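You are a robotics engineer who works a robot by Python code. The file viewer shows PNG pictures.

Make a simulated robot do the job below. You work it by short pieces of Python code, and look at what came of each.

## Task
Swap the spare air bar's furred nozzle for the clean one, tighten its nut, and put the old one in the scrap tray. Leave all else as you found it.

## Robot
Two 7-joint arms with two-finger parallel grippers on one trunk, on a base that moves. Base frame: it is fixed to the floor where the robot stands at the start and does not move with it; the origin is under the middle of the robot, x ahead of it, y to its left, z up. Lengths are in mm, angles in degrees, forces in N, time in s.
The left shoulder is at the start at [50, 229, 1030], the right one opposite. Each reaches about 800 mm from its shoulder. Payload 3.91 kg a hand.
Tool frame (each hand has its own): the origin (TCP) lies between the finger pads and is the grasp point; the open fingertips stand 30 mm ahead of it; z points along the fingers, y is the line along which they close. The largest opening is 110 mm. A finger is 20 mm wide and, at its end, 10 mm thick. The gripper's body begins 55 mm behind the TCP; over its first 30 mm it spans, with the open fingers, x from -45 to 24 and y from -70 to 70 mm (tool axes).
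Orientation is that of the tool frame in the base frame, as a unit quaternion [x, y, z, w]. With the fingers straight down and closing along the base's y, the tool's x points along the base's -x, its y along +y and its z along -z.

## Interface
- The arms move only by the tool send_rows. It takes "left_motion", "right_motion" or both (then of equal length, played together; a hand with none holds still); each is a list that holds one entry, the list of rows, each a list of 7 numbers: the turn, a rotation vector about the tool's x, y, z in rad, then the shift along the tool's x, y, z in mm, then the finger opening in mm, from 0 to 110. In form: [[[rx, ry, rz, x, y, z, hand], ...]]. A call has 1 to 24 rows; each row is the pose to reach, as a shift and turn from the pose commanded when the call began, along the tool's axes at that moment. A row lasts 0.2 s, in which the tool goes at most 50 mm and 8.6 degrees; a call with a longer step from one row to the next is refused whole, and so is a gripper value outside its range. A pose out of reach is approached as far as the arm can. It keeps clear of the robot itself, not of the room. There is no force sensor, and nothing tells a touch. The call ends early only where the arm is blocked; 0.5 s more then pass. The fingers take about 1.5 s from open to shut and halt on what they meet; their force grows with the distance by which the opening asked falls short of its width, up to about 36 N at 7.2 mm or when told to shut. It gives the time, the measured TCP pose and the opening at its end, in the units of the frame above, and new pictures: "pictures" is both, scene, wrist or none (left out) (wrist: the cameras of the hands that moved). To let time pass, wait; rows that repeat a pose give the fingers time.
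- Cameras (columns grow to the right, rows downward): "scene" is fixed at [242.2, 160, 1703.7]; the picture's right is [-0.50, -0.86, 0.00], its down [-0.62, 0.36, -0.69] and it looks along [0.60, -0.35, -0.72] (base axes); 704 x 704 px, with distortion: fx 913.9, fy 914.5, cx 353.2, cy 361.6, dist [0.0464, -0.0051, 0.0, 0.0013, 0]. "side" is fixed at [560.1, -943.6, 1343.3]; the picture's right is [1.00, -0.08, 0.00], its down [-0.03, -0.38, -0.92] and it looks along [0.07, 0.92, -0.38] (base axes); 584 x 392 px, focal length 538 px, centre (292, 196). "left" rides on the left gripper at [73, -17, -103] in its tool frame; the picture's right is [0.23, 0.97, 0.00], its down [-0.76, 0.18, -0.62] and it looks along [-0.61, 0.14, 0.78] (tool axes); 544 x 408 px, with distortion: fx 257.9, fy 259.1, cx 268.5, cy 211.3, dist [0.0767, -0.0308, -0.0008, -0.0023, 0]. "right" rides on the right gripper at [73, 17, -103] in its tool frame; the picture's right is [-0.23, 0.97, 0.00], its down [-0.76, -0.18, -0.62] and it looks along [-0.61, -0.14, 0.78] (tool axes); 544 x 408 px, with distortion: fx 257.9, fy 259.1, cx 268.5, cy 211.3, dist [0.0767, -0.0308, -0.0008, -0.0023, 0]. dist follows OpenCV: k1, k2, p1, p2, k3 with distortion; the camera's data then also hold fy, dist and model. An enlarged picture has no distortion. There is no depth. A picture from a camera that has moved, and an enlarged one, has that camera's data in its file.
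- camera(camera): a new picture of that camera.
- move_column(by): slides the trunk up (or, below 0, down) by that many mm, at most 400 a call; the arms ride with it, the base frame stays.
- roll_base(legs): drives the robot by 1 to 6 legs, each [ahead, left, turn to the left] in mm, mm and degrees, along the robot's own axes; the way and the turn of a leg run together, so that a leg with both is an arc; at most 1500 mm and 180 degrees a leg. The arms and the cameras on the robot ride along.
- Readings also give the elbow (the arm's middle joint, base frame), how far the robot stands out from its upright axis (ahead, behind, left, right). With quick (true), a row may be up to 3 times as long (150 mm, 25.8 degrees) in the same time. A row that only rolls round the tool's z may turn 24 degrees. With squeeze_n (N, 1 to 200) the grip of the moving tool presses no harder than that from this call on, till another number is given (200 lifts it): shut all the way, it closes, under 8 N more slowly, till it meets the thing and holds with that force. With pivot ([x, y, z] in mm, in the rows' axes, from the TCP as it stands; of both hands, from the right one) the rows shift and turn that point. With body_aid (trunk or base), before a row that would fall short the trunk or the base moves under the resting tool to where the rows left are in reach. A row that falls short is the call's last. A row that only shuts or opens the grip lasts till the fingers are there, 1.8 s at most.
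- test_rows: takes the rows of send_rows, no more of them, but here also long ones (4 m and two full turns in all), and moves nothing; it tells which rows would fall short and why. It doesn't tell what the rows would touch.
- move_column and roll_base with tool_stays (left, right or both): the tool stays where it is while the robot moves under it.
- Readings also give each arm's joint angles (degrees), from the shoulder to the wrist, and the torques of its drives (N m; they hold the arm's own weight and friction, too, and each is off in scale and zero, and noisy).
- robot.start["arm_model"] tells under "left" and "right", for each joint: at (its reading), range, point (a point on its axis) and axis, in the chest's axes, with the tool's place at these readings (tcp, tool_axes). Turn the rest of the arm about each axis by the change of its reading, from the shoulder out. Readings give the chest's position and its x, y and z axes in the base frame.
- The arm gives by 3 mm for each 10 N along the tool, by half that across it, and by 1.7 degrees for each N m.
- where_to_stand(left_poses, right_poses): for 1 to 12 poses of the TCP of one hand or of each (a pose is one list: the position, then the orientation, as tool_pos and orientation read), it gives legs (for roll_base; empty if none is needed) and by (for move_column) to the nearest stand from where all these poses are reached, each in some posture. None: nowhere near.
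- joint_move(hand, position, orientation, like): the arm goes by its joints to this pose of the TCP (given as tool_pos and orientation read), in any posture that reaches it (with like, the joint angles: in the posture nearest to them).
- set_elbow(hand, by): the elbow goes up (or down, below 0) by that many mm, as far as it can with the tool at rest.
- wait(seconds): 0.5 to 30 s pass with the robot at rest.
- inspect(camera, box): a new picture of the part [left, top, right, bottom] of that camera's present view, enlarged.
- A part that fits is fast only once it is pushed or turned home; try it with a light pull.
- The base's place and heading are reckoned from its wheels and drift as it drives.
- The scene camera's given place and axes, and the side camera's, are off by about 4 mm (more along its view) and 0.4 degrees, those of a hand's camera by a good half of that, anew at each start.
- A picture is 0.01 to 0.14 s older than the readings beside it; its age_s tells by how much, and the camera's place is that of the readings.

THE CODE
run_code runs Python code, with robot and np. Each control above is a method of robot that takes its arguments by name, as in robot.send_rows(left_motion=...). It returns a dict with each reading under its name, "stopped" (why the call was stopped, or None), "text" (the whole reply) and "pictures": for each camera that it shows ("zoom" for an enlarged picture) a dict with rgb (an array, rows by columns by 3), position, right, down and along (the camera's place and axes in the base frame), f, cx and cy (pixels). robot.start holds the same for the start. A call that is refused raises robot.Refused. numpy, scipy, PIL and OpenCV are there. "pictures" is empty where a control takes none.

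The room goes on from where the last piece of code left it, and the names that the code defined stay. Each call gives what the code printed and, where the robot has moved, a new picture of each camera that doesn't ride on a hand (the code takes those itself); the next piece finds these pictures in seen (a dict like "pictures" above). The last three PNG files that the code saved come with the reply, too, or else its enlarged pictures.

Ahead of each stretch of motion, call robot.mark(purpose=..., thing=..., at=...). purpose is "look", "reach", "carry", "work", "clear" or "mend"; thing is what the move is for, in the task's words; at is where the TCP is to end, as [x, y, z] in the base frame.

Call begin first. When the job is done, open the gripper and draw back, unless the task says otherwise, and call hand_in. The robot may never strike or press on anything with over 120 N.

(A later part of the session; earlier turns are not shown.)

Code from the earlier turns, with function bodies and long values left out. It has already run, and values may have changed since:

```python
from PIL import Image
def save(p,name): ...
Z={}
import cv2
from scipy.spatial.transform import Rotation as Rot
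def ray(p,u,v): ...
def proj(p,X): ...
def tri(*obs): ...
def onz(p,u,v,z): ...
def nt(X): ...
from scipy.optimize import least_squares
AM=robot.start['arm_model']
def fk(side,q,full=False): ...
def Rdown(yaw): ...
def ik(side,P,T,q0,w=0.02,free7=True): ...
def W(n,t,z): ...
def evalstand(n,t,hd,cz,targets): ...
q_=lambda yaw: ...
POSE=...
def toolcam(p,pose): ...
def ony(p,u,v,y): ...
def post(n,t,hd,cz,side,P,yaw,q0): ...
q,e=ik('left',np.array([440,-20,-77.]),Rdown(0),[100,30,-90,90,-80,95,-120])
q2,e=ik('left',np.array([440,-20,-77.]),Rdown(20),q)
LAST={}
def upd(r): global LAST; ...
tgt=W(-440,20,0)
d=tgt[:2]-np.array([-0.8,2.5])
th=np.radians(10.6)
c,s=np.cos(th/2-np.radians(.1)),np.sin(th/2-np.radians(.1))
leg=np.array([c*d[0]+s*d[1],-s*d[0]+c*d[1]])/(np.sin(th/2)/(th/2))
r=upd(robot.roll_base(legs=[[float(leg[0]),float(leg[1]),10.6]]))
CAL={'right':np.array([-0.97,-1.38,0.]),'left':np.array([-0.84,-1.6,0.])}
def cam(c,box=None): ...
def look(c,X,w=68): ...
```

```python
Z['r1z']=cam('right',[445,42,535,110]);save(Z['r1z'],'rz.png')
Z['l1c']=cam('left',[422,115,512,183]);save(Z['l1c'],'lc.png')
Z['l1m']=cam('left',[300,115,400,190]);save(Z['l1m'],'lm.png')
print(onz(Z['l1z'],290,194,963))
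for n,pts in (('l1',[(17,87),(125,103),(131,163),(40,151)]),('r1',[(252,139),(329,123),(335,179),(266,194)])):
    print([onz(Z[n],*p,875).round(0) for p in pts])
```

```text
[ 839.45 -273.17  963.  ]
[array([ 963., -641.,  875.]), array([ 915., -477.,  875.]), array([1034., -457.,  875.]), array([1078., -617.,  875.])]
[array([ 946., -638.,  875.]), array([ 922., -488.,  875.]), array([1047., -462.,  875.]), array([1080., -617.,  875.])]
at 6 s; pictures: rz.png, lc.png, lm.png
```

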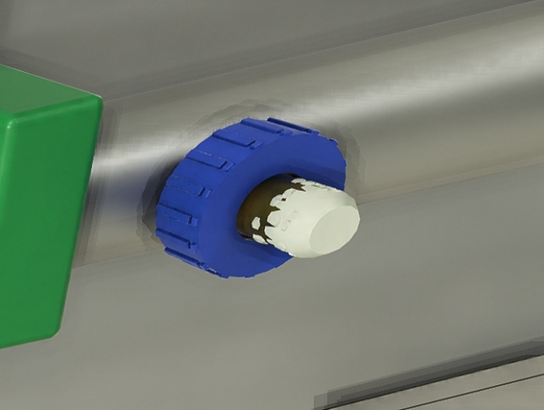

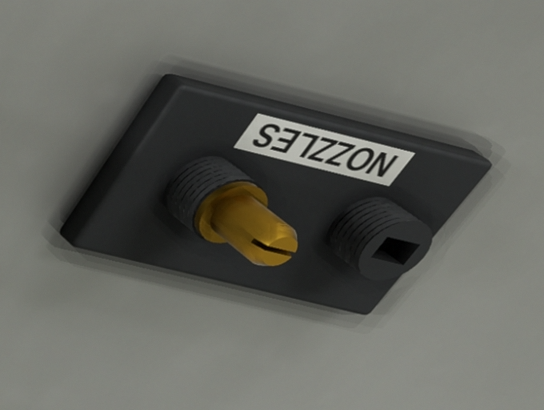

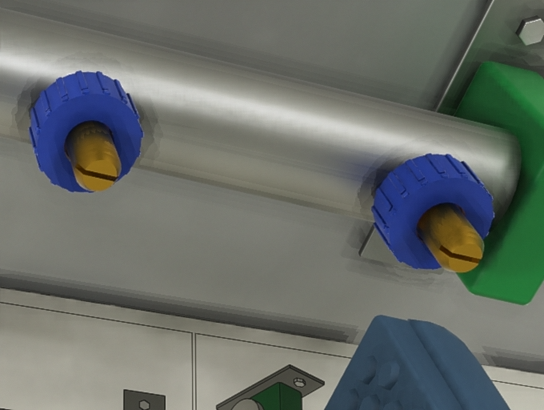

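```python
Xf,e=tri((Z['l1z'],290,194),(Z['r1z'],334,230));print(Xf,e)
Xm=onz(Z['l1m'],96,175,Xf[2]-.7);Xl=onz(Z['l1m'],459,255,Xf[2]-.7);print(Xm,Xl,np.degrees(np.arctan2(-(Xl-Xf)[0],(Xl-Xf)[1])))
Xc=onz(Z['l1c'],272,249,Xf[2]-59.4);print(Xc)
def chest():
    return np.array(LAST['chest position']),np.array(LAST['chest axes']).T
def ikw(side,P,yaw,q0):
    c,Rb=chest();return ik(side,Rb.T@(np.array(P)-c),Rb.T@Rdown(yaw),q0)
def fkw(side,q):
    c,Rb=chest();p,T,pts=fk(side,q,True);return c+Rb@p,Rb@T,c+pts@Rb.T
qa=np.array(LAST['right_joint angles'])
qb,e=ikw('right',[Xf[0],Xf[1],1060],10.5,[100,20,-92,90,-80,90,-105]);print(qb,e)
qb[6]+=180
for s in np.linspace(0,1,11):
    p,T,pts=fkw('right',qa+(qb-qa)*s);print(round(s,1),p.round(0),nt(p).round(0),T[:,2].round(2),'elbow',pts[3].round(0))
```

```text
[ 843.32 -272.44  957.7 ] [1.67, 1.67]
[ 820.12 -154.75  957.  ] [797.72 -37.01 957.  ] 10.960731744893966
[745.58 135.8  898.3 ]
[ 105.89   15.99  -88.28   88.98  -74.76   96.24 -105.89] 0.0011436505696091701
0.0 [ 811. -599. 1266.] [ -96. -311.] [ 0.  0. -1.] elbow [ 580. -759. 1348.]
0.1 [ 810. -676. 1246.] [-111. -386.] [ 0.05  0.17 -0.98] elbow [ 551. -808. 1301.]
0.2 [ 814. -723. 1202.] [-116. -434.] [ 0.07  0.33 -0.94] elbow [ 540. -842. 1241.]
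0.3 [ 828. -734. 1146.] [-104. -446.] [ 0.05  0.48 -0.87] elbow [ 551. -857. 1178.]
0.4 [ 852. -705. 1096.] [ -75. -423.] [-0.01  0.6  -0.8 ] elbow [ 582. -854. 1123.]
0.5 [ 879. -644. 1061.] [ -37. -367.] [-0.1   0.65 -0.75] elbow [ 630. -833. 1084.]
0.6 [ 897. -562. 1047.] [  -4. -290.] [-0.2   0.64 -0.74] elbow [ 684. -796. 1068.]
0.7 [ 900. -472. 1048.] [  15. -202.] [-0.28  0.55 -0.79] elbow [ 736. -747. 1077.]
0.8 [ 887. -388. 1055.] [  17. -117.] [-0.28  0.41 -0.87] elbow [ 776. -690. 1108.]
0.9 [ 864. -319. 1060.] [  7. -45.] [-0.19  0.21 -0.96] elbow [ 798. -629. 1156.]
1.0 [ 843. -272. 1060.] [-5.  4.] [ 0. -0. -1.] elbow [ 796. -567. 1212.]
at 6 s; pictures: none, as the robot has not moved
```

```python
from scipy.interpolate import PchipInterpolator
P_st={s:(np.array(robot.start[s+'_tool_pos']),Rot.from_quat(robot.start[s+'_orientation']).as_matrix()) for s in ('left','right')}
TC={}
for s,k in (('right','rf1'),('left','lf1')):
    c=toolcam(Z[k],P_st[s]);TC[s]={kk:c[kk] for kk in ('position','right','down','along')};TC[s]['position']=TC[s]['position']+CAL[s]
for s,k in (('right','r1'),('left','l1')):
    c=toolcam(Z[k],POSE[s]);print(c['position'],TC[s]['position'],np.round(c['along'],4).tolist(),np.round(TC[s]['along'],4).tolist())
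def intool(p):
    q=dict(p);q.update(TC[p['side']]);return q
def yaw_of(T): return float(np.degrees(np.arctan2(-T[0,1],T[1,1])))
# commanded state: position, yaw (unwrapped), opening
CMD={s:dict(P=POSE[s][0].copy(),T=POSE[s][1].copy(),yaw=yaw_of(POSE[s][1]),o=110.) for s in POSE}
def plan(side,wps,vmax=42,wmax=8.0,n=None,ease=True):
    """wps: list of (P,yaw,opening); gives an array of rows of world states"""
    c=CMD[side];A=np.array([np.r_[c['P'],c['yaw'],c['o']]]+[np.r_[p,y,o] for p,y,o in wps],float)
    seg=np.maximum(np.maximum(np.linalg.norm(np.diff(A[:,:3],axis=0),axis=1)/vmax,abs(np.diff(A[:,3]))/wmax),1e-3)
    s=np.r_[0,np.cumsum(seg)];f=PchipInterpolator(s,A) if len(A)>2 else (lambda u:A[0]+np.outer(u/s[-1],A[1]-A[0]))
    N=n or max(1,int(np.ceil(s[-1])))
    while True:
        w=np.ones(N)
        if ease and N>=4: w[0]=w[-1]=.4;w[1]=w[-2]=min(.8,w[1])
        u=np.cumsum(w)/w.sum()*s[-1];S=f(u);D=np.diff(np.vstack([A[0],S]),axis=0)
        if np.linalg.norm(D[:,:3],axis=1).max()<=vmax*1.1 and abs(D[:,3]).max()<=wmax*1.05: return S
        N+=1
def rows_of(side,S):
    c=CMD[side];out=[]
    for s in S:
        T=Rdown(s[3]);rv=Rot.from_matrix(c['T'].T@T).as_rotvec()
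        # keep the turn continuous beyond half a turn
        want=-np.radians(s[3]-c['yaw'])
        if abs(want)>3.0: rv=np.array([0,0,want])
        out.append([float(v) for v in np.r_[rv,c['T'].T@(s[:3]-c['P']),np.clip(s[4],0,110)]])
    return out
def run(show=True,**kw):
    Ss={s:np.array(kw.pop(s)) for s in ('left','right') if s in kw}
    N=max(len(S) for S in Ss.values())
    for s in Ss: Ss[s]=np.vstack([Ss[s]]+[Ss[s][-1:]]*(N-len(Ss[s])))
    k=int(np.ceil(N/24));step=int(np.ceil(N/k))
    for i in range(0,N,step):
        args={s+'_motion':[rows_of(s,S[i:i+step])] for s,S in Ss.items()}
        r=upd(robot.send_rows(**args,**kw))
        for s,S in Ss.items():
            e=S[i:i+step][-1];CMD[s]=dict(P=e[:3].copy(),T=Rdown(e[3]),yaw=float(e[3]),o=float(e[4]))
            if show: print(s,'t',r['time'],'cmd',e,'| meas',POSE[s][0],round(yaw_of(POSE[s][1]),2),'z',POSE[s][1][:2,2].round(4).tolist(),'open',r[s+'_opening'],'q',r[s+'_joint angles'],'tq',r[s+'_joint torques'])
        if r['stopped']: print('STOPPED',r['stopped'],r['text']);return r
    return r
def test(**kw):
    return robot.test_rows(**{s+'_motion':[rows_of(s,S)] for s,S in kw.items()})['text']
YB=10.8
S=plan('left',[([750,-60,1130],YB,80),([Xc[0],Xc[1]-30,1010],YB,50),([Xc[0],Xc[1],965],YB,40)])
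print(len(S),S);print(test(left=S))
```

```text
[  72.53   16.3  -103.75] [  72.53   14.82 -103.5 ] [-0.606, -0.1435, 0.7823] [-0.6062, -0.1421, 0.7825]
[  73.13  -17.63 -104.55] [  72.33  -18.45 -103.82] [-0.6065, 0.1415, 0.7823] [-0.6073, 0.1433, 0.7815]
13 [[ 751.39 -256.65 1246.62   10.58  108.06]
 [ 751.31 -225.38 1229.7    10.63  104.07]
 [ 751.13 -186.7  1207.91   10.69   98.88]
 [ 750.86 -148.47 1185.44   10.74   93.48]
 [ 750.53 -110.69 1162.34   10.78   87.89]
 [ 750.14  -73.34 1138.66   10.8    82.12]
 [ 749.58  -35.93 1114.67   10.8    76.19]
 [ 748.45    2.5  1090.74   10.8    70.09]
 [ 747.12   40.27 1065.91   10.8    63.73]
 [ 746.02   75.52 1039.13   10.8    57.02]
 [ 745.58  106.37 1009.35   10.8    49.85]
 [ 745.58  126.71  980.63   10.8    43.41]
 [ 745.58  135.8   965.     10.8    40.  ]]
every row is in reach
at 6 s; pictures: scene, side
```

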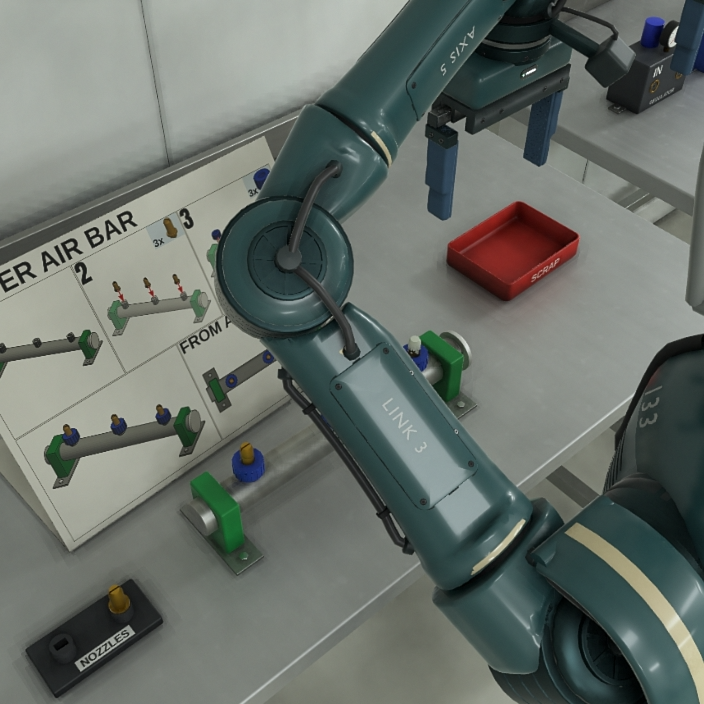

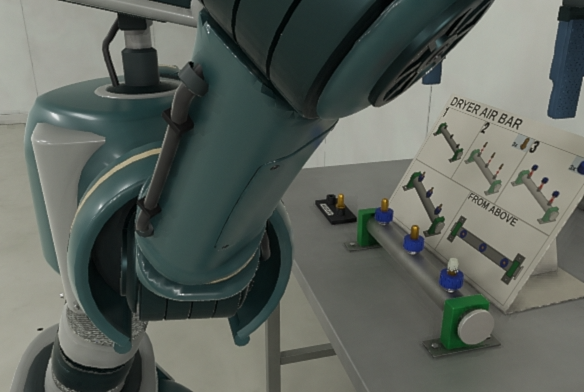

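```python
robot.mark(purpose='reach',thing='the clean nozzle',at=[float(Xc[0]),float(Xc[1]),965.])
run(left=S)
Z['lh']=cam('left');Z['lhz']=look('left',Xc+[0,0,-20],90);save(Z['lhz'],'lz.png')
yw=YB-150
qb,e=ikw('right',[Xf[0],Xf[1],1050],yw,[100,17,-90,90,-78,93,45]);print(qb,e)
robot.mark(purpose='reach',thing="the furred nozzle's nut",at=[float(Xf[0]),float(Xf[1]),1050.])
r=upd(robot.joint_move(hand='right',position=[float(Xf[0]),float(Xf[1]),1050.],orientation=[float(v) for v in Rot.from_matrix(Rdown(yw)).as_quat()],like=[float(v) for v in qb]));print(r['text'])
CMD['right']=dict(P=np.array([Xf[0],Xf[1],1050.]),T=Rdown(yw),yaw=yw,o=110.)
Z['rh']=cam('right');save(Z['rh'],'r.png');Z['rhz']=look('right',Xf+[0,0,-15],90);save(Z['rhz'],'rz.png')
```

```text
left t 8.7 cmd [745.58 135.8  965.    10.8   40.  ] | meas [747.  136.2 963.5] 10.67 z [-0.004, -0.0004] open 40.3 q [107.3, 75.1, -106.0, 102.6, -85.4, 89.9, -153.0] tq [8.89, -2.28, 6.68, 0.75, 0.03, 0.0, -0.13]
[104.11  16.18 -87.9   89.72 -76.42  96.    44.26] 0.0004768087536663069
Traceback (most recent call last):
  File "code16", line 7, in <module>
    r=upd(robot.joint_move(hand='right',position=[float(Xf[0]),float(Xf[1]),1050.],orientation=[float(v) for v in Rot.from_matrix(Rdown(yw)).as_quat()],like=[float(v) for v in qb]));print(r['text'])
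          ~~~~~~~~~~~~~~~~^^^^^^^^^^^^^^^^^^^^^^^^^^^^^^^^^^^^^^^^^^^^^^^^^^^^^^^^^^^^^^^^^^^^^^^^^^^^^^^^^^^^^^^^^^^^^^^^^^^^^^^^^^^^^^^^^^^^^^^^^^^^^^^^^^^^^^^^^^^^^^^^^^^^^^^^^^
Refused: it found no way there; nothing moved
at 9 s; pictures: scene, side, lz.png
```

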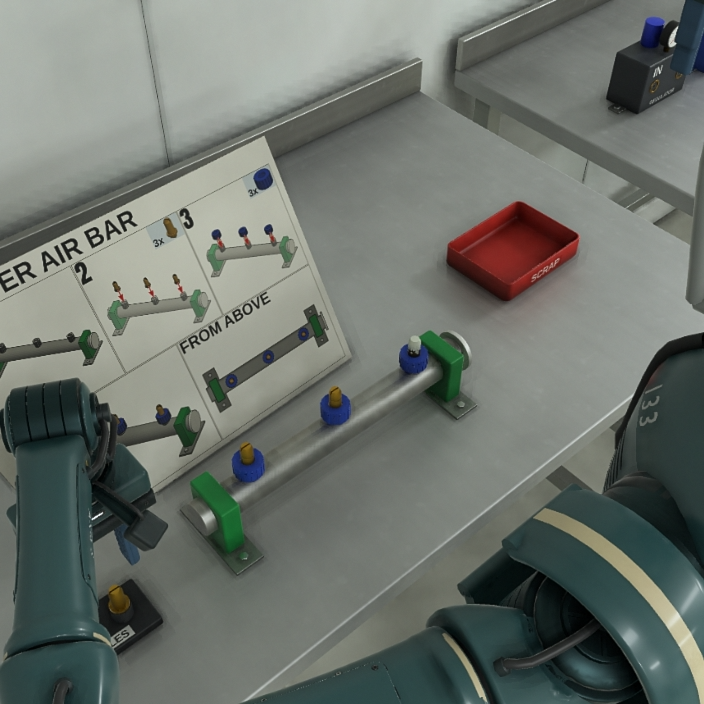

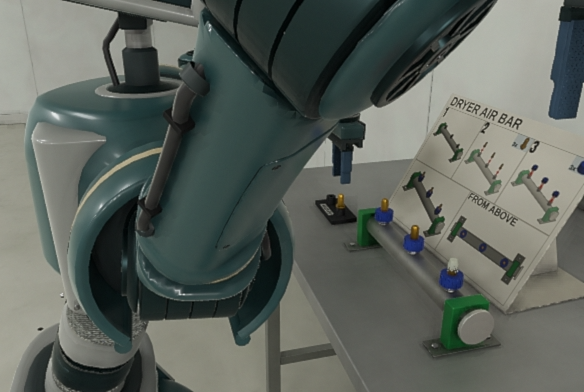

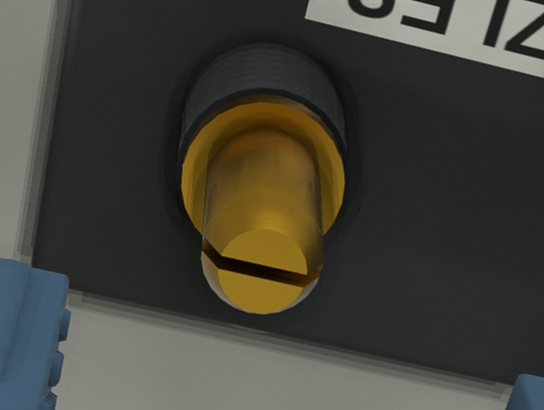

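```python
CMD['right']=dict(P=POSE['right'][0].copy(),T=POSE['right'][1].copy(),yaw=yaw_of(POSE['right'][1]),o=110.)
print(LAST['text'])
S=plan('right',[([Xf[0],Xf[1],1050],YB-150,60)])
print(len(S));print(test(right=S))
S=plan('right',[([Xf[0],Xf[1],1050],YB,60)])
print(len(S));print(test(right=S))
S=plan('right',[([Xf[0],Xf[1],1050],YB-40,60),([Xf[0],Xf[1],950],YB-60,60)])
print(len(S));print(test(right=S))
```

```text
time: 8.7
left_tool_pos: [747.0, 136.2, 963.5]
left_orientation: [-0.093, 0.996, 0.0, -0.002]
left_opening: 40.3
left_joint angles: [107.3, 75.1, -106.0, 102.6, -85.4, 89.9, -153.0]
left_joint torques: [8.89, -2.28, 6.68, 0.75, 0.03, 0.0, -0.13]
left_elbow: [452.7, 203.3, 1155.8]
right_tool_pos: [811.5, -598.2, 1265.7]
right_orientation: [-0.092, 0.996, 0.0, 0.001]
right_opening: 110.1
right_joint angles: [-7.3, 133.8, 36.9, 91.3, -43.1, 108.2, -153.0]
right_joint torques: [6.31, 6.94, 4.0, -4.08, -0.04, -0.03, 0.02]
right_elbow: [580.3, -756.5, 1347.0]
left joints allow a turn about the tool's z of: [20.0, -320.0]
trunk travel left (down, up): [-348.0, 155.0]
robot x, y, heading: [405.6, -338.2, 10.5]
stands out: [468.0, 295.0, 586.0, 518.0]
chest position: [405.9, -339.4, 1129.4]
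chest axes: [[0.9831, 0.1831, -0.0001], [-0.1831, 0.9831, 0.0], [0.0001, 0.0, 1.0]]
20
right hand would fall short: row 14, 15, 16, 17, 18, 19, 20 (row 14: joint 2 at its end (1 is at the shoulder); short by 13.0 mm and 5.0 degrees; another posture of the arm reaches the last pose; with body_aid the robot looks for a place from which the rows are in reach)
11
right hand would fall short: row 8, 9, 10, 11 (row 8: joint 2 at its end (1 is at the shoulder); short by 32.0 mm and 0.0 degrees; another posture of the arm reaches the last pose; with body_aid the robot looks for a place from which the rows are in reach)
17
right hand would fall short: row 6, 7, 8, 9, 10, 11, 12, 13, 14, 15, 16, 17 (row 6: joint 2 at its end (1 is at the shoulder); short by 14.0 mm and 1.0 degrees; another posture of the arm reaches the last pose; with body_aid the robot looks for a place from which the rows are in reach)
at 9 s; pictures: scene, side
```

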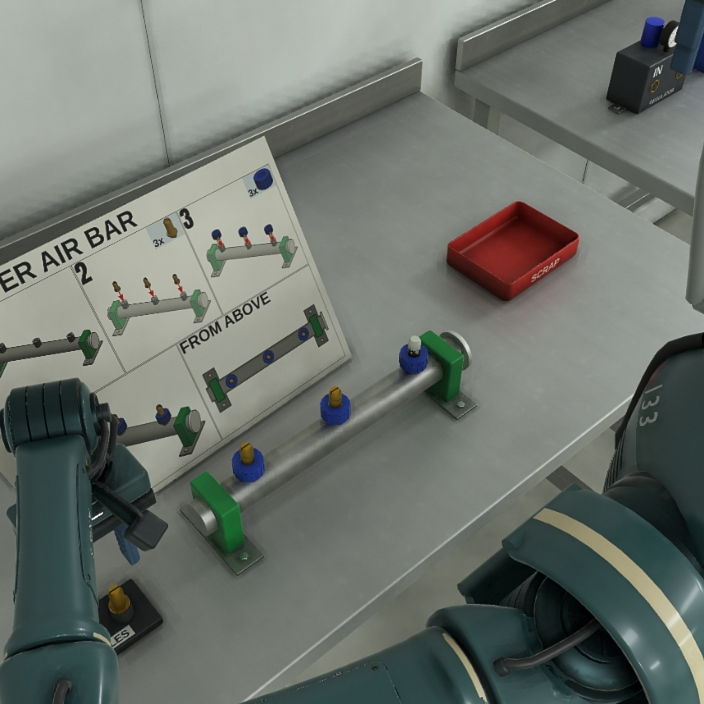

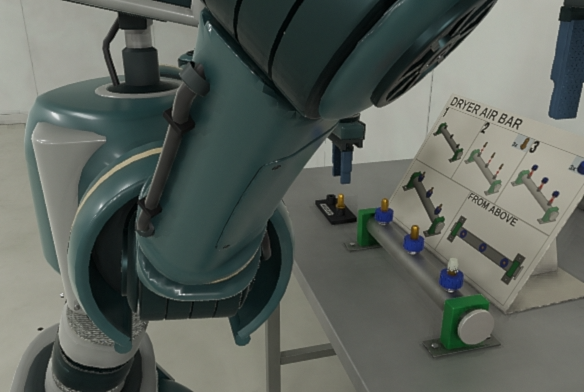

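```python
qa=np.array(LAST['right_joint angles'])
def pathinfo(qb):
    ps=np.array([fkw('right',qa+(qb-qa)*s)[0] for s in np.linspace(0,1,41)])
    a,b=ps[0],ps[-1];u=np.clip((ps-a)@(b-a)/((b-a)@(b-a)),0,1)
    dev=np.linalg.norm(ps-(a+np.outer(u,b-a)),axis=1).max()
    dev2=np.linalg.norm(ps-(a+np.outer(np.linspace(0,1,41),b-a)),axis=1).max()
    return round(dev),round(dev2),round(min(a[2],b[2])-ps[:,2].min())
for P in ([Xf[0],Xf[1],1050],[Xf[0],Xf[1],1100],[Xf[0]+20,Xf[1]-100,1080],[Xf[0]+30,Xf[1]-200,1100],[Xf[0]+40,Xf[1]-300,1130]):
    for q0 in ([100,17,-90,90,-78,93,45],[80,20,-70,90,-95,110,45],[125,20,-100,90,-60,90,45]):
        qb,e=ikw('right',P,YB-150,q0);print(np.round(P),qb.round(0),round(e,1),pathinfo(qb))
```

```text
[ 843. -272. 1050.] [104.  16. -88.  90. -76.  96.  44.] 0.0 (213, 254, 12)
[ 843. -272. 1050.] [ 88.  13. -67.  90. -93. 113.  46.] 0.0 (237, 277, 41)
[ 843. -272. 1050.] [ 117.   15. -104.   90.  -64.   84.   40.] 0.0 (195, 237, 0)
[ 843. -272. 1100.] [109.  15. -85.  86. -73. 101.  43.] 0.0 (202, 258, 32)
[ 843. -272. 1100.] [ 95.  11. -66.  86. -87. 115.  45.] 0.0 (223, 278, 56)
[ 843. -272. 1100.] [ 121.   14. -102.   85.  -60.   89.   38.] 0.0 (186, 241, 14)
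[ 863. -372. 1080.] [107.  33. -87.  97. -74. 100.  36.] 0.0 (194, 223, 18)
[ 863. -372. 1080.] [ 91.  29. -65.  97. -86. 115.  39.] 0.0 (209, 237, 34)
[ 863. -372. 1080.] [ 122.   31. -106.   97.  -63.   88.   32.] 0.0 (183, 209, 6)
[ 873. -472. 1100.] [110.  48. -86. 101. -73. 105.  26.] 0.0 (187, 198, 22)
[ 873. -472. 1100.] [ 96.  46. -68. 101. -80. 115.  29.] 0.0 (192, 203, 26)
[ 873. -472. 1100.] [ 126.   46. -108.  101.  -65.   94.   22.] 0.0 (181, 190, 19)
[ 883. -572. 1130.] [113.  60. -85.  98. -74. 113.  12.] 0.0 (184, 185, 32)
[ 883. -572. 1130.] [109.  59. -79.  98. -76. 115.  12.] 0.0 (184, 184, 31)
[ 883. -572. 1130.] [ 131.   58. -108.   98.  -67.  104.    8.] 0.0 (183, 183, 37)
at 9 s; pictures: none, as the robot has not moved
```

```python
yw=YB-150
robot.mark(purpose='reach',thing="the furred nozzle's nut",at=[float(Xf[0]),float(Xf[1]),1070.])
for P,q0 in (([Xf[0],Xf[1],1070],[125,20,-100,90,-60,90,45]),([Xf[0],Xf[1],1090],[135,20,-110,90,-50,85,45])):
    qb,e=ikw('right',P,yw,q0);print(qb,pathinfo(qb))
    try:
        r=upd(robot.joint_move(hand='right',position=[float(v) for v in P],orientation=[float(v) for v in Rot.from_matrix(Rdown(yw)).as_quat()],like=[float(v) for v in qb]));print(r['text'])
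        CMD['right']=dict(P=np.array(P,float),T=Rdown(yw),yaw=yw,o=110.)
        Z['rh']=cam('right');save(Z['rh'],'r.png');Z['rhz']=look('right',Xf+[0,0,-15],90);save(Z['rhz'],'rz.png')
        break
    except robot.Refused as ex: print('refused',ex)
```

```text
[ 118.55   14.69 -103.15   88.22  -62.26   86.13   39.1 ] (192, 238, 0)
refused it found no way there; nothing moved
[ 127.85   12.07 -112.48   86.47  -51.93   81.6    33.73] (178, 229, 0)
refused it found no way there; nothing moved
at 9 s; pictures: scene, side
```

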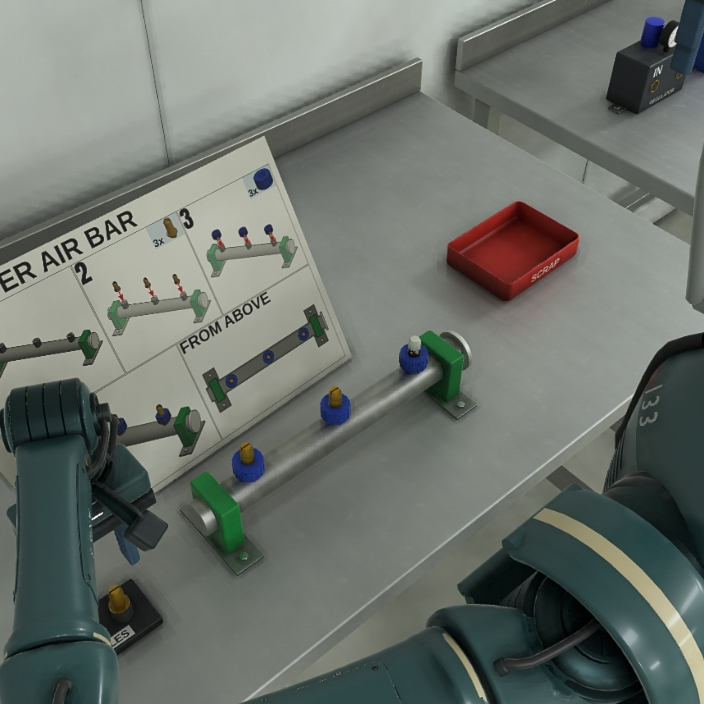

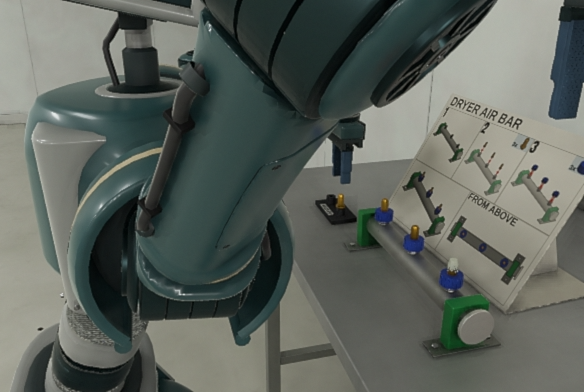

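```python
done=False
robot.mark(purpose='reach',thing="the furred nozzle's nut",at=[float(Xf[0]),float(Xf[1]),1000.])
for P,q0,yw in (([Xf[0]+10,Xf[1]-120,1070],[135,30,-115,95,-55,85,0],YB-110),
                ([Xf[0]+30,Xf[1]-200,1100],[125,45,-105,100,-65,95,0],YB-110),
                ([Xf[0]+30,Xf[1]-200,1100],[125,45,-105,100,-65,95,-90],YB-40),
                ([Xf[0]+40,Xf[1]-280,1100],[120,55,-100,100,-70,100,-90],YB-40)):
    qb,e=ikw('right',P,yw,q0);print(P,qb,pathinfo(qb))
    try:
        r=upd(robot.joint_move(hand='right',position=[float(v) for v in P],orientation=[float(v) for v in Rot.from_matrix(Rdown(yw)).as_quat()],like=[float(v) for v in qb]));print(r['text'])
        CMD['right']=dict(P=np.array(P,float),T=Rdown(yw),yaw=yw,o=110.)
        Z['rh']=cam('right');save(Z['rh'],'r.png');done=True
        break
    except robot.Refused as ex: print('refused',ex)
```

```text
[np.float64(853.3179074845137), np.float64(-392.4433762805317), 1070] [ 130.68   32.39 -117.95  102.52  -57.7    80.49  -11.38] (172, 191, 1)
refused it found no way there; nothing moved
[np.float64(873.3179074845137), np.float64(-472.4433762805317), 1100] [ 124.65   46.76 -105.83  101.37  -65.3    95.38  -17.76] (181, 191, 19)
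time: 13.6
left_tool_pos: [746.7, 135.9, 964.0]
left_orientation: [-0.093, 0.996, 0.0, -0.001]
left_opening: 40.3
left_joint angles: [111.0, 74.9, -110.2, 102.8, -84.7, 89.0, -152.9]
left_joint torques: [9.04, -3.14, 6.74, 0.6, 0.11, 0.0, -0.14]
left_elbow: [451.9, 202.6, 1158.9]
right_tool_pos: [874.9, -472.0, 1100.6]
right_orientation: [0.762, 0.647, 0.0, -0.002]
right_opening: 110.1
right_joint angles: [125.1, 46.8, -106.4, 101.2, -64.9, 95.2, -18.0]
right_joint torques: [11.44, -2.38, 5.72, -2.68, -0.05, -0.02, 0.0]
right_elbow: [722.3, -730.4, 1253.3]
trunk travel left (down, up): [-348.0, 155.0]
robot x, y, heading: [405.6, -338.2, 10.5]
stands out: [505.0, 295.0, 586.0, 511.0]
chest position: [405.9, -339.5, 1129.0]
chest axes: [[0.9831, 0.183, 0.0], [-0.183, 0.9831, 0.0001], [0.0, -0.0001, 1.0]]
at 14 s; pictures: scene, side, r.png
```

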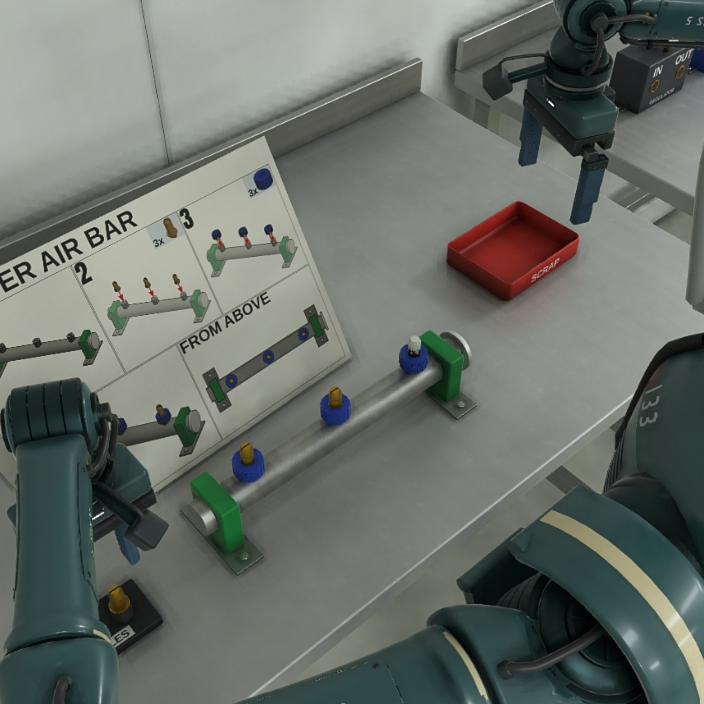

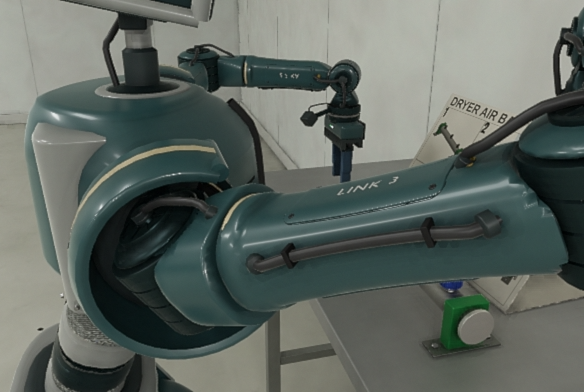

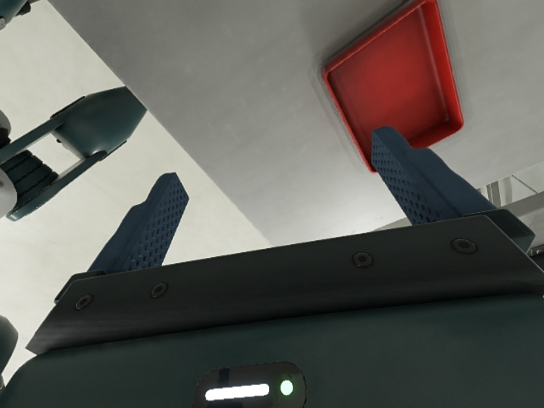

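```python
S=plan('right',[([Xf[0],Xf[1],1025],YB-180,56)])
print(len(S),test(right=S))
robot.mark(purpose='reach',thing="the furred nozzle's nut",at=[float(Xf[0]),float(Xf[1]),1025.])
r=run(right=S)
Z['r2']=cam('right');save(Z['r2'],'r.png');Z['r2z']=look('right',Xf+[0,0,-20],90);save(Z['r2z'],'rz.png')
print(r['text'])
```

```text
10 every row is in reach
right t 16.4 cmd [ 843.32 -272.44 1025.   -169.2    56.  ] | meas [ 843.8 -273.3 1025.4] -169.33 z [-0.0038, -0.0024] open 56.3 q [121.5, 12.8, -114.1, 91.3, -58.4, 75.5, 67.5] tq [13.56, 1.79, 5.32, -3.03, -0.03, -0.01, 0.03]
time: 16.4
left_tool_pos: [746.7, 136.0, 964.0]
left_orientation: [-0.093, 0.996, 0.0, -0.001]
left_opening: 40.3
left_joint angles: [111.0, 74.9, -110.2, 102.8, -84.7, 89.0, -152.9]
left_joint torques: [8.82, -2.98, 6.57, 0.37, 0.14, -0.02, -0.2]
left_elbow: [455.0, 200.9, 1154.2]
right_tool_pos: [843.8, -273.3, 1025.4]
right_orientation: [0.996, 0.093, -0.002, 0.001]
right_opening: 56.3
right_joint angles: [121.5, 12.8, -114.1, 91.3, -58.4, 75.5, 67.5]
right_joint torques: [13.56, 1.79, 5.32, -3.03, -0.03, -0.01, 0.03]
right_elbow: [765.5, -557.1, 1281.8]
right joints allow a turn about the tool's z of: [130.0, -240.0]
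trunk travel left (down, up): [-348.0, 155.0]
robot x, y, heading: [405.6, -338.2, 10.5]
stands out: [543.0, 295.0, 586.0, 345.0]
chest position: [405.8, -339.5, 1128.9]
chest axes: [[0.9831, 0.1831, 0.0], [-0.1831, 0.9831, 0.0], [0.0, 0.0, 1.0]]
at 16 s; pictures: scene, side, r.png, rz.png
```

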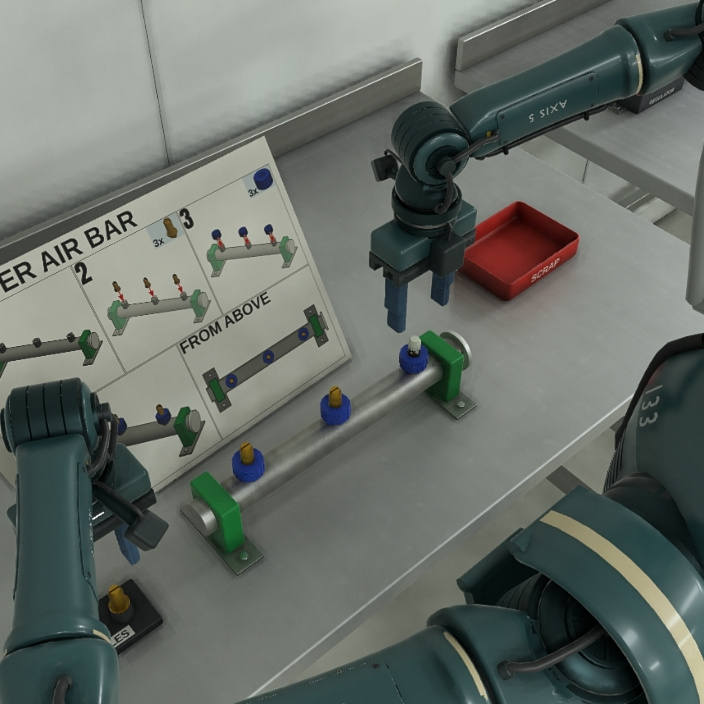

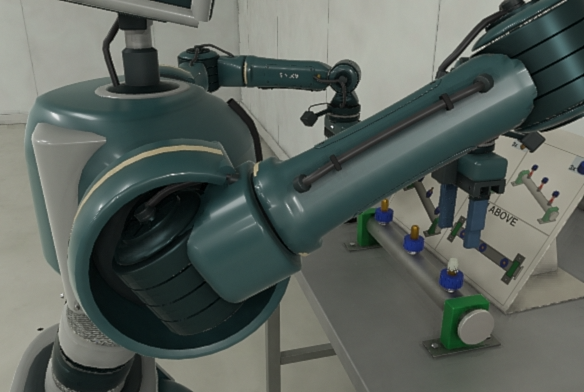

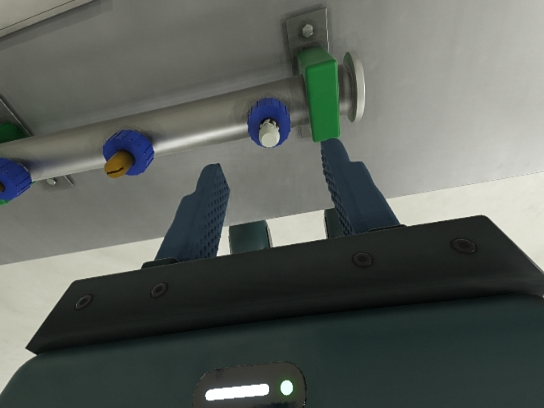

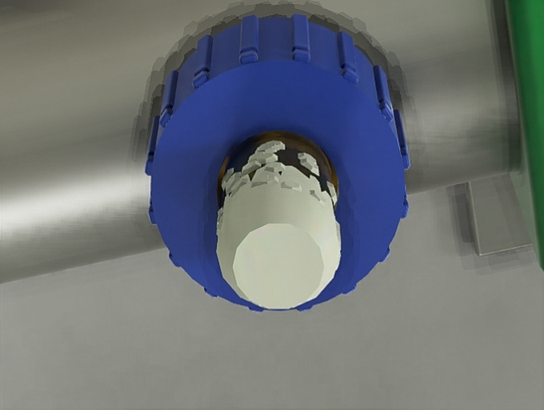

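```python
def rawcam(p):
    return p
print(tri((Z['l1z'],290,194),(Z['r2z'],278.5,266)))
print(tri((Z['r1z'],334,230),(Z['r2z'],278.5,266)))
print(tri((Z['l1z'],290,194),(Z['r1z'],334,230),(Z['r2z'],278.5,266)))
def circ(c,r,n=72):
    a=np.linspace(0,2*np.pi,n,endpoint=False);return np.array(c)+r*np.c_[np.cos(a),np.sin(a),0*a]
def overlay(p,sets,name,k=2,crop=None):
    im=cv2.resize(np.ascontiguousarray(p['rgb']),None,fx=k,fy=k,interpolation=cv2.INTER_CUBIC)
    cols=[(255,0,0),(0,255,0),(255,255,0),(255,0,255),(0,255,255),(255,128,0),(255,255,255)]
    for i,X in enumerate(sets):
        for u,v in proj(p,X): cv2.circle(im,(int(round((u+.5)*k*8-4)),int(round((v+.5)*k*8-4))),10,cols[i%7],-1,cv2.LINE_AA,3)
    if crop: im=im[crop[1]*k:crop[3]*k,crop[0]*k:crop[2]*k]
    Image.fromarray(im).save(name)
def fitcirc(p,pts,z):
    X=np.array([onz(p,u,v,z) for u,v in pts])[:,:2]
    s=least_squares(lambda q:np.linalg.norm(X-q[:2],axis=1)-q[2],np.r_[X.mean(0),10]);return s.x,float(np.abs(s.fun).max().round(2))
for z in (932,935,938):
    print(z,fitcirc(Z['r2z'],[(152,170),(170,120),(222,72),(280,60),(340,75),(390,125),(405,180),(395,232),(365,275),(190,272),(163,235)],z))
for z in (955,958,961): print(z,onz(Z['r2z'],278.5,266,z))
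overlay(Z['r2z'],[],'rz.png')
```

```text
(array([ 842.48, -272.77,  955.36]), [0.17, 0.17])
(array([ 844.43, -273.07,  959.61]), [0.12, 0.12])
(array([ 843.36, -272.65,  957.74]), [1.71, 1.66, 0.35])
932 (array([ 842.56, -273.  ,   16.18]), 0.09)
935 (array([ 843.71, -273.04,   15.93]), 0.09)
938 (array([ 844.86, -273.08,   15.68]), 0.09)
955 [ 842.33 -272.93  955.  ]
958 [ 843.64 -272.97  958.  ]
961 [ 844.94 -273.02  961.  ]
at 16 s; pictures: rz.png
```

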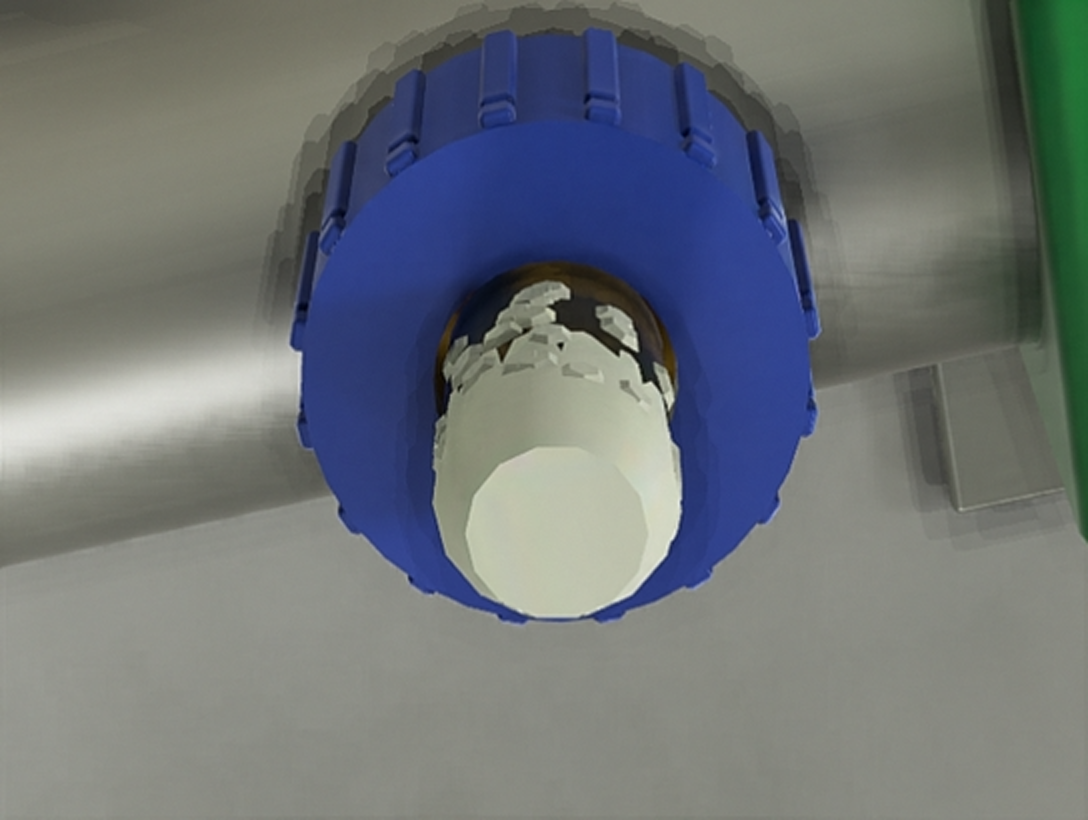

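```python
N0=np.array([843.4,-273.0,934.2])
def oncyl(p,u,v,c,r):
    o,d=ray(p,u,v);a=d[:2]@d[:2];b=2*(o[:2]-c[:2])@d[:2];cc=(o[:2]-c[:2])@(o[:2]-c[:2])-r*r
    t=(-b-np.sqrt(b*b-4*a*cc))/(2*a);return o+t*d
print('nut bottom',oncyl(Z['r2z'],275,15,N0,16.0))
for uv in [(248,60),(301,60),(199,82),(351,81),(165,123),(387,119)]:
    X=onz(Z['r2z'],*uv,934)-N0;print(np.degrees(np.arctan2(X[1],X[0])).round(1),np.hypot(X[0],X[1]).round(1))
for uv in [(306,66),(312,140),(335,60),(339,136)]:
    X=onz(Z['r2'],*uv,915);print(X,nt(X)-nt(N0))
print('green top',tri((Z['r2'],312,141),(Z['l1'],229,87)))
Z['r2g']=cam('right',[275,0,385,83]);save(Z['r2g'],'g.png')
```

```text
nut bottom [ 859.4  -273.26  915.65]
10.7 16.3
-12.0 16.1
33.6 16.4
-35.6 16.0
56.8 16.3
-58.9 16.0
[ 879.01 -301.21  915.  ] [ 29.88 -34.23]
[ 823.54 -309.45  915.  ] [-26.17 -32.22]
[ 881.68 -321.6   915.  ] [ 28.78 -54.76]
[ 825.97 -332.19  915.  ] [-27.92 -55.02]
green top (array([ 810.82, -316.5 ,  887.65]), [2.62, 2.62])
at 16 s; pictures: g.png
```

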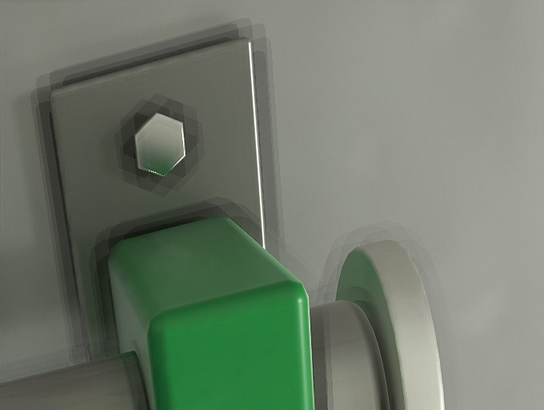

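```python
ZG=949.5
S=plan('right',[([843.1,-272.6,990],-240,50),([843.1,-272.6,ZG],-266,47)])
print(len(S),test(right=S))
robot.mark(purpose='reach',thing="the furred nozzle's nut",at=[843.1,-272.6,ZG])
r=run(right=S)
Z['r3']=cam('right');save(Z['r3'],'r.png');Z['r3z']=look('right',N0+[0,0,5],130);overlay(Z['r3z'],[circ(N0,16),circ(N0+[0,0,23.3],5.2,24)],'rz.png')
```

```text
14 every row is in reach
right t 19.9 cmd [ 843.1 -272.6  949.5 -266.    47. ] | meas [ 842.5 -272.3  948.1] 93.89 z [0.0, -0.0] open 47.4 q [126.1, 3.0, -133.9, 93.6, -47.3, 55.0, 158.2] tq [13.49, 2.57, 3.8, -3.63, -0.05, -0.01, -0.03]
at 20 s; pictures: scene, side, r.png, rz.png
```

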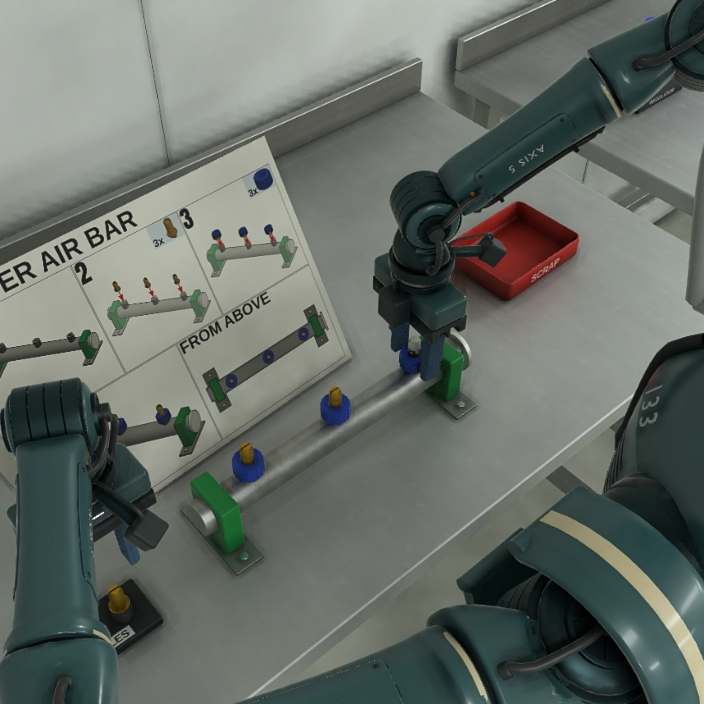

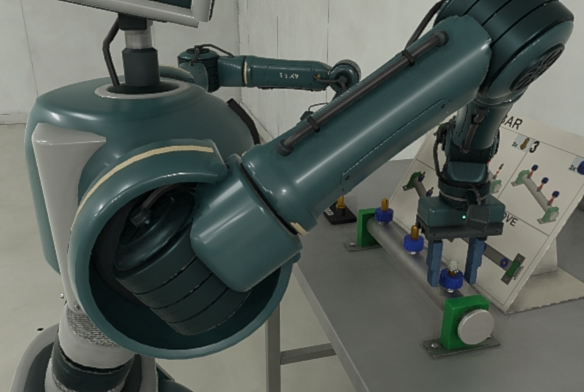

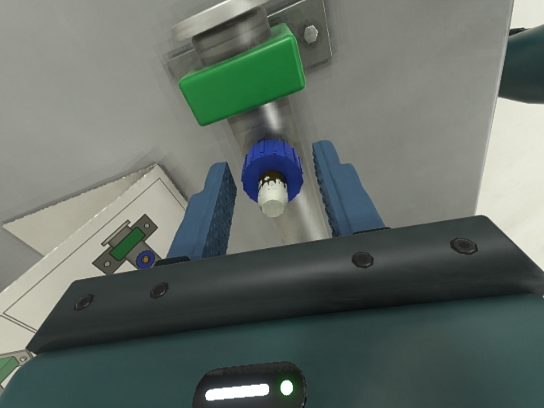

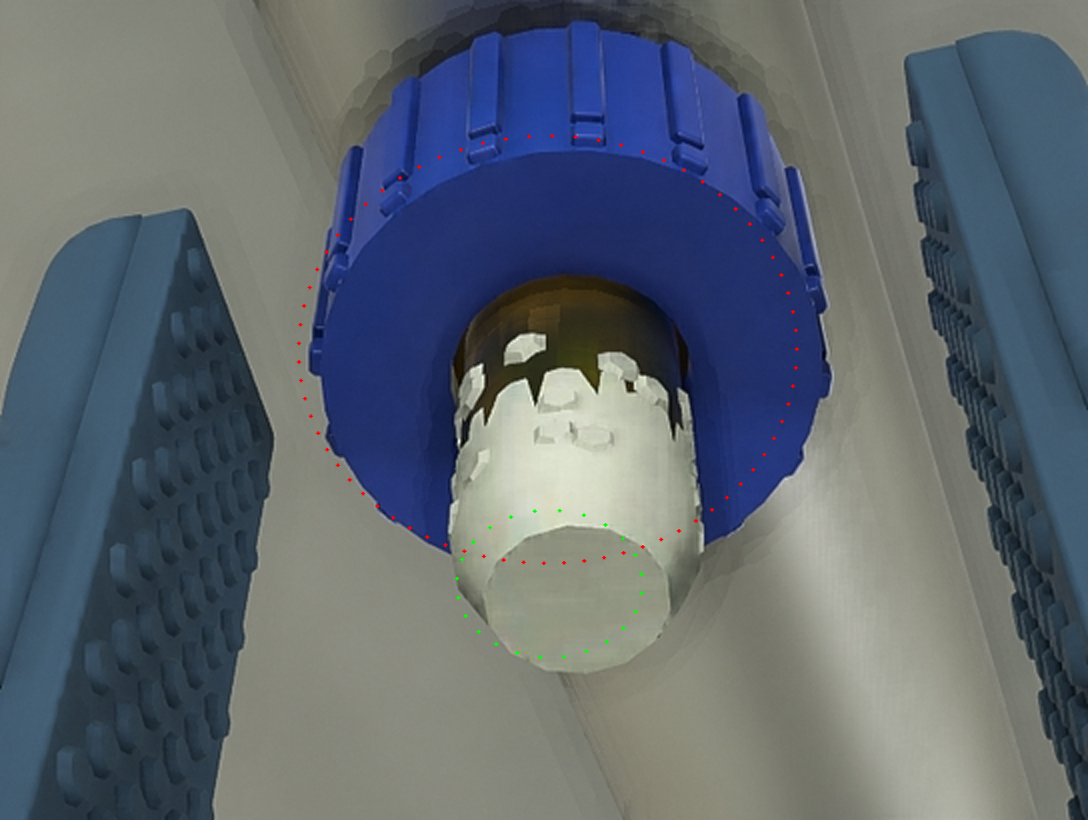

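```python
def half(pts): return [((u+.5)/2-.5,(v+.5)/2-.5) for u,v in pts]
pt=intool(Z['r3z'])
pts=half([(322,370),(335,295),(420,197),(520,157),(570,151),(640,158),(730,197),(795,272),(821,350),(740,525),(410,530),(345,467)])
for z in (12,13,14,15,16): print(z,fitcirc(pt,pts,z),onz(pt,*half([(578,600)])[0],z-23.3))
print('finger corners',[onz(pt,u,v,30) for u,v in half([(188,209),(273,437),(906,58)])])
print(tri((Z['r2z'],278.5,266),(Z['r3z'],*half([(578,600)])[0])))
for k in ('r2','r3'):
    p=Z[k];print(k,toolcam(dict(p,position=p['raw']),p['pose'])['position'])
```

```text
12 (array([ 1.43,  0.18, 15.66]), 0.2) [  2.22   0.48 -11.3 ]
13 (array([ 0.82,  0.05, 15.79]), 0.21) [  1.46   0.32 -10.3 ]
14 (array([ 0.2 , -0.07, 15.93]), 0.21) [ 0.69  0.17 -9.3 ]
15 (array([-0.41, -0.2 , 16.07]), 0.21) [-0.07  0.01 -8.3 ]
16 (array([-1.03, -0.33, 16.2 ]), 0.21) [-0.83 -0.14 -7.3 ]
finger corners [array([  9.81, -24.54,  30.  ]), array([ -9.32, -24.52,  30.  ]), array([ 9.54, 24.57, 30.  ])]
(array([ 842.62, -272.48,  957.55]), [0.89, 0.89])
r2 [  72.78   17.22 -103.48]
r3 [  74.15   16.57 -105.6 ]
at 20 s; pictures: none, as the robot has not moved
```

```python
def hold(side,o,n=1):
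    c=CMD[side];return np.array([np.r_[c['P'],c['yaw'],o]]*n)
def turn(side,dyaw,dz=0,wmax=22,o=None,start=(.25,.6),end=(.7,.35)):
    c=CMD[side];N=len(start)+len(end)
    while True:
        w=np.r_[start,np.ones(N-len(start)-len(end)),end]
        if abs(dyaw)/w.sum()<=wmax: break
        N+=1
    u=np.cumsum(w)/w.sum()
    return np.array([np.r_[c['P']+[0,0,dz*k],c['yaw']+dyaw*k,c['o'] if o is None else o] for k in u])
robot.mark(purpose='work',thing="unscrew the furred nozzle's nut",at=[843.1,-272.6,ZG])
r=run(right=hold('right',0))
Z['r4z']=look('right',N0+[0,0,5],130);BOXN=None
try:
    r=run(right=turn('right',165,1.2,start=(.2,.4,.7)))
except robot.Refused as ex:
    print('refused',ex);r=run(right=turn('right',165,0,start=(.2,.4,.7)))
Z['r5z']=look('right',N0+[0,0,5],130)
save(Z['r4z'],'a.png');save(Z['r5z'],'b.png')
save(cam('side',[405,235,505,305]),'c.png')
```

```text
right t 20.5 cmd [ 843.1 -272.6  949.5 -266.     0. ] | meas [ 842.7 -272.3  948.2] 93.89 z [0.0, -0.0] open 33.0 q [126.1, 3.0, -133.9, 93.6, -47.3, 55.0, 158.2] tq [12.96, 2.05, 3.81, -3.51, 0.03, 0.01, 0.02]
right t 23.1 cmd [ 843.1 -272.6  950.7 -101.     0. ] | meas [ 842.8 -271.   949.9] -100.71 z [0.0015, 0.0013] open 33.0 q [110.4, 13.6, -112.7, 93.8, -70.6, 71.9, 4.4] tq [14.24, 2.59, 5.11, -2.51, -0.17, 1.29, -0.05]
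at 23 s; pictures: scene, side, a.png, b.png, c.png
```

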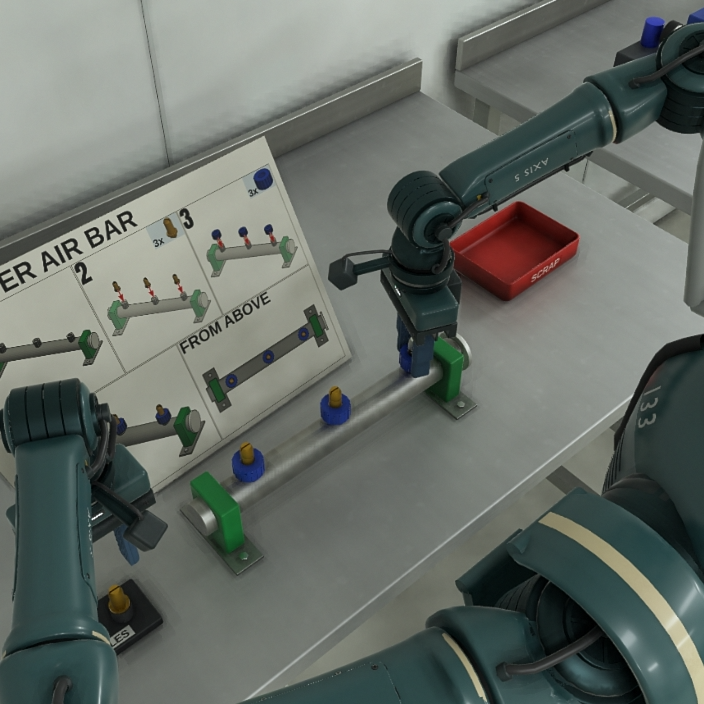

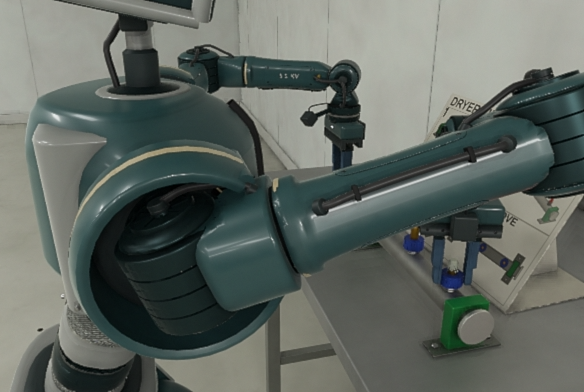

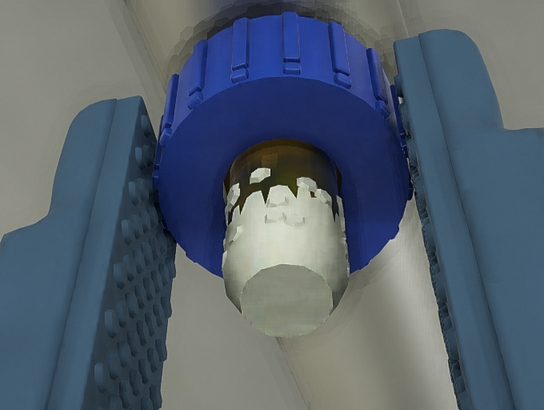

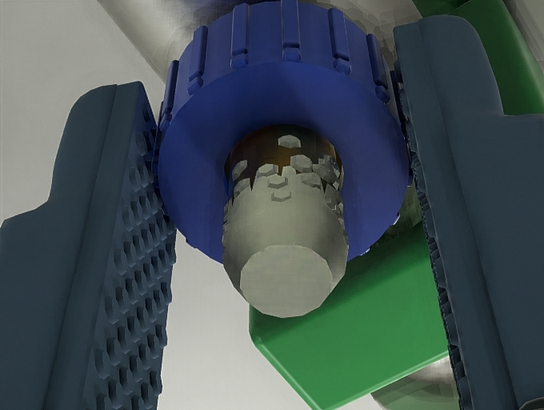

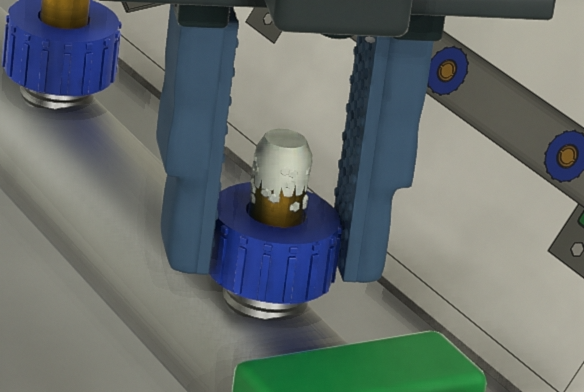

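```python
for k,tip,pts in (('r4z',(287,301),[(285,77),(161,180),(409,170),(210,100),(365,100)]),('r5z',(286,281),[(285,62),(161,165),(409,155),(210,85),(365,85)])):
    pt=intool(Z[k]);print(k,'nut',fitcirc(pt,pts,15.3),'tip',[onz(pt,*tip,z) for z in (-8,-7,-6)])
overlay(intool(Z['r4z']),[circ([-.6,-.2,15.3],16.1),circ([-.6,-.2,-7.5],5.4,24)],'a.png')
overlay(intool(Z['r5z']),[circ([-.6,-.2,15.3],16.1),circ([-.6,-.2,-6.3],5.4,24)],'b.png')
```

```text
r4z nut (array([-0.49,  0.36, 15.94]), 0.06) tip [array([-0.24,  0.24, -8.  ]), array([-1.  ,  0.09, -7.  ]), array([-1.77, -0.06, -6.  ])]
r5z nut (array([-0.4 ,  0.38, 15.94]), 0.06) tip [array([ 0.55,  0.31, -8.  ]), array([-0.2 ,  0.15, -7.  ]), array([-0.96,  0.  , -6.  ])]
at 23 s; pictures: a.png, b.png
```

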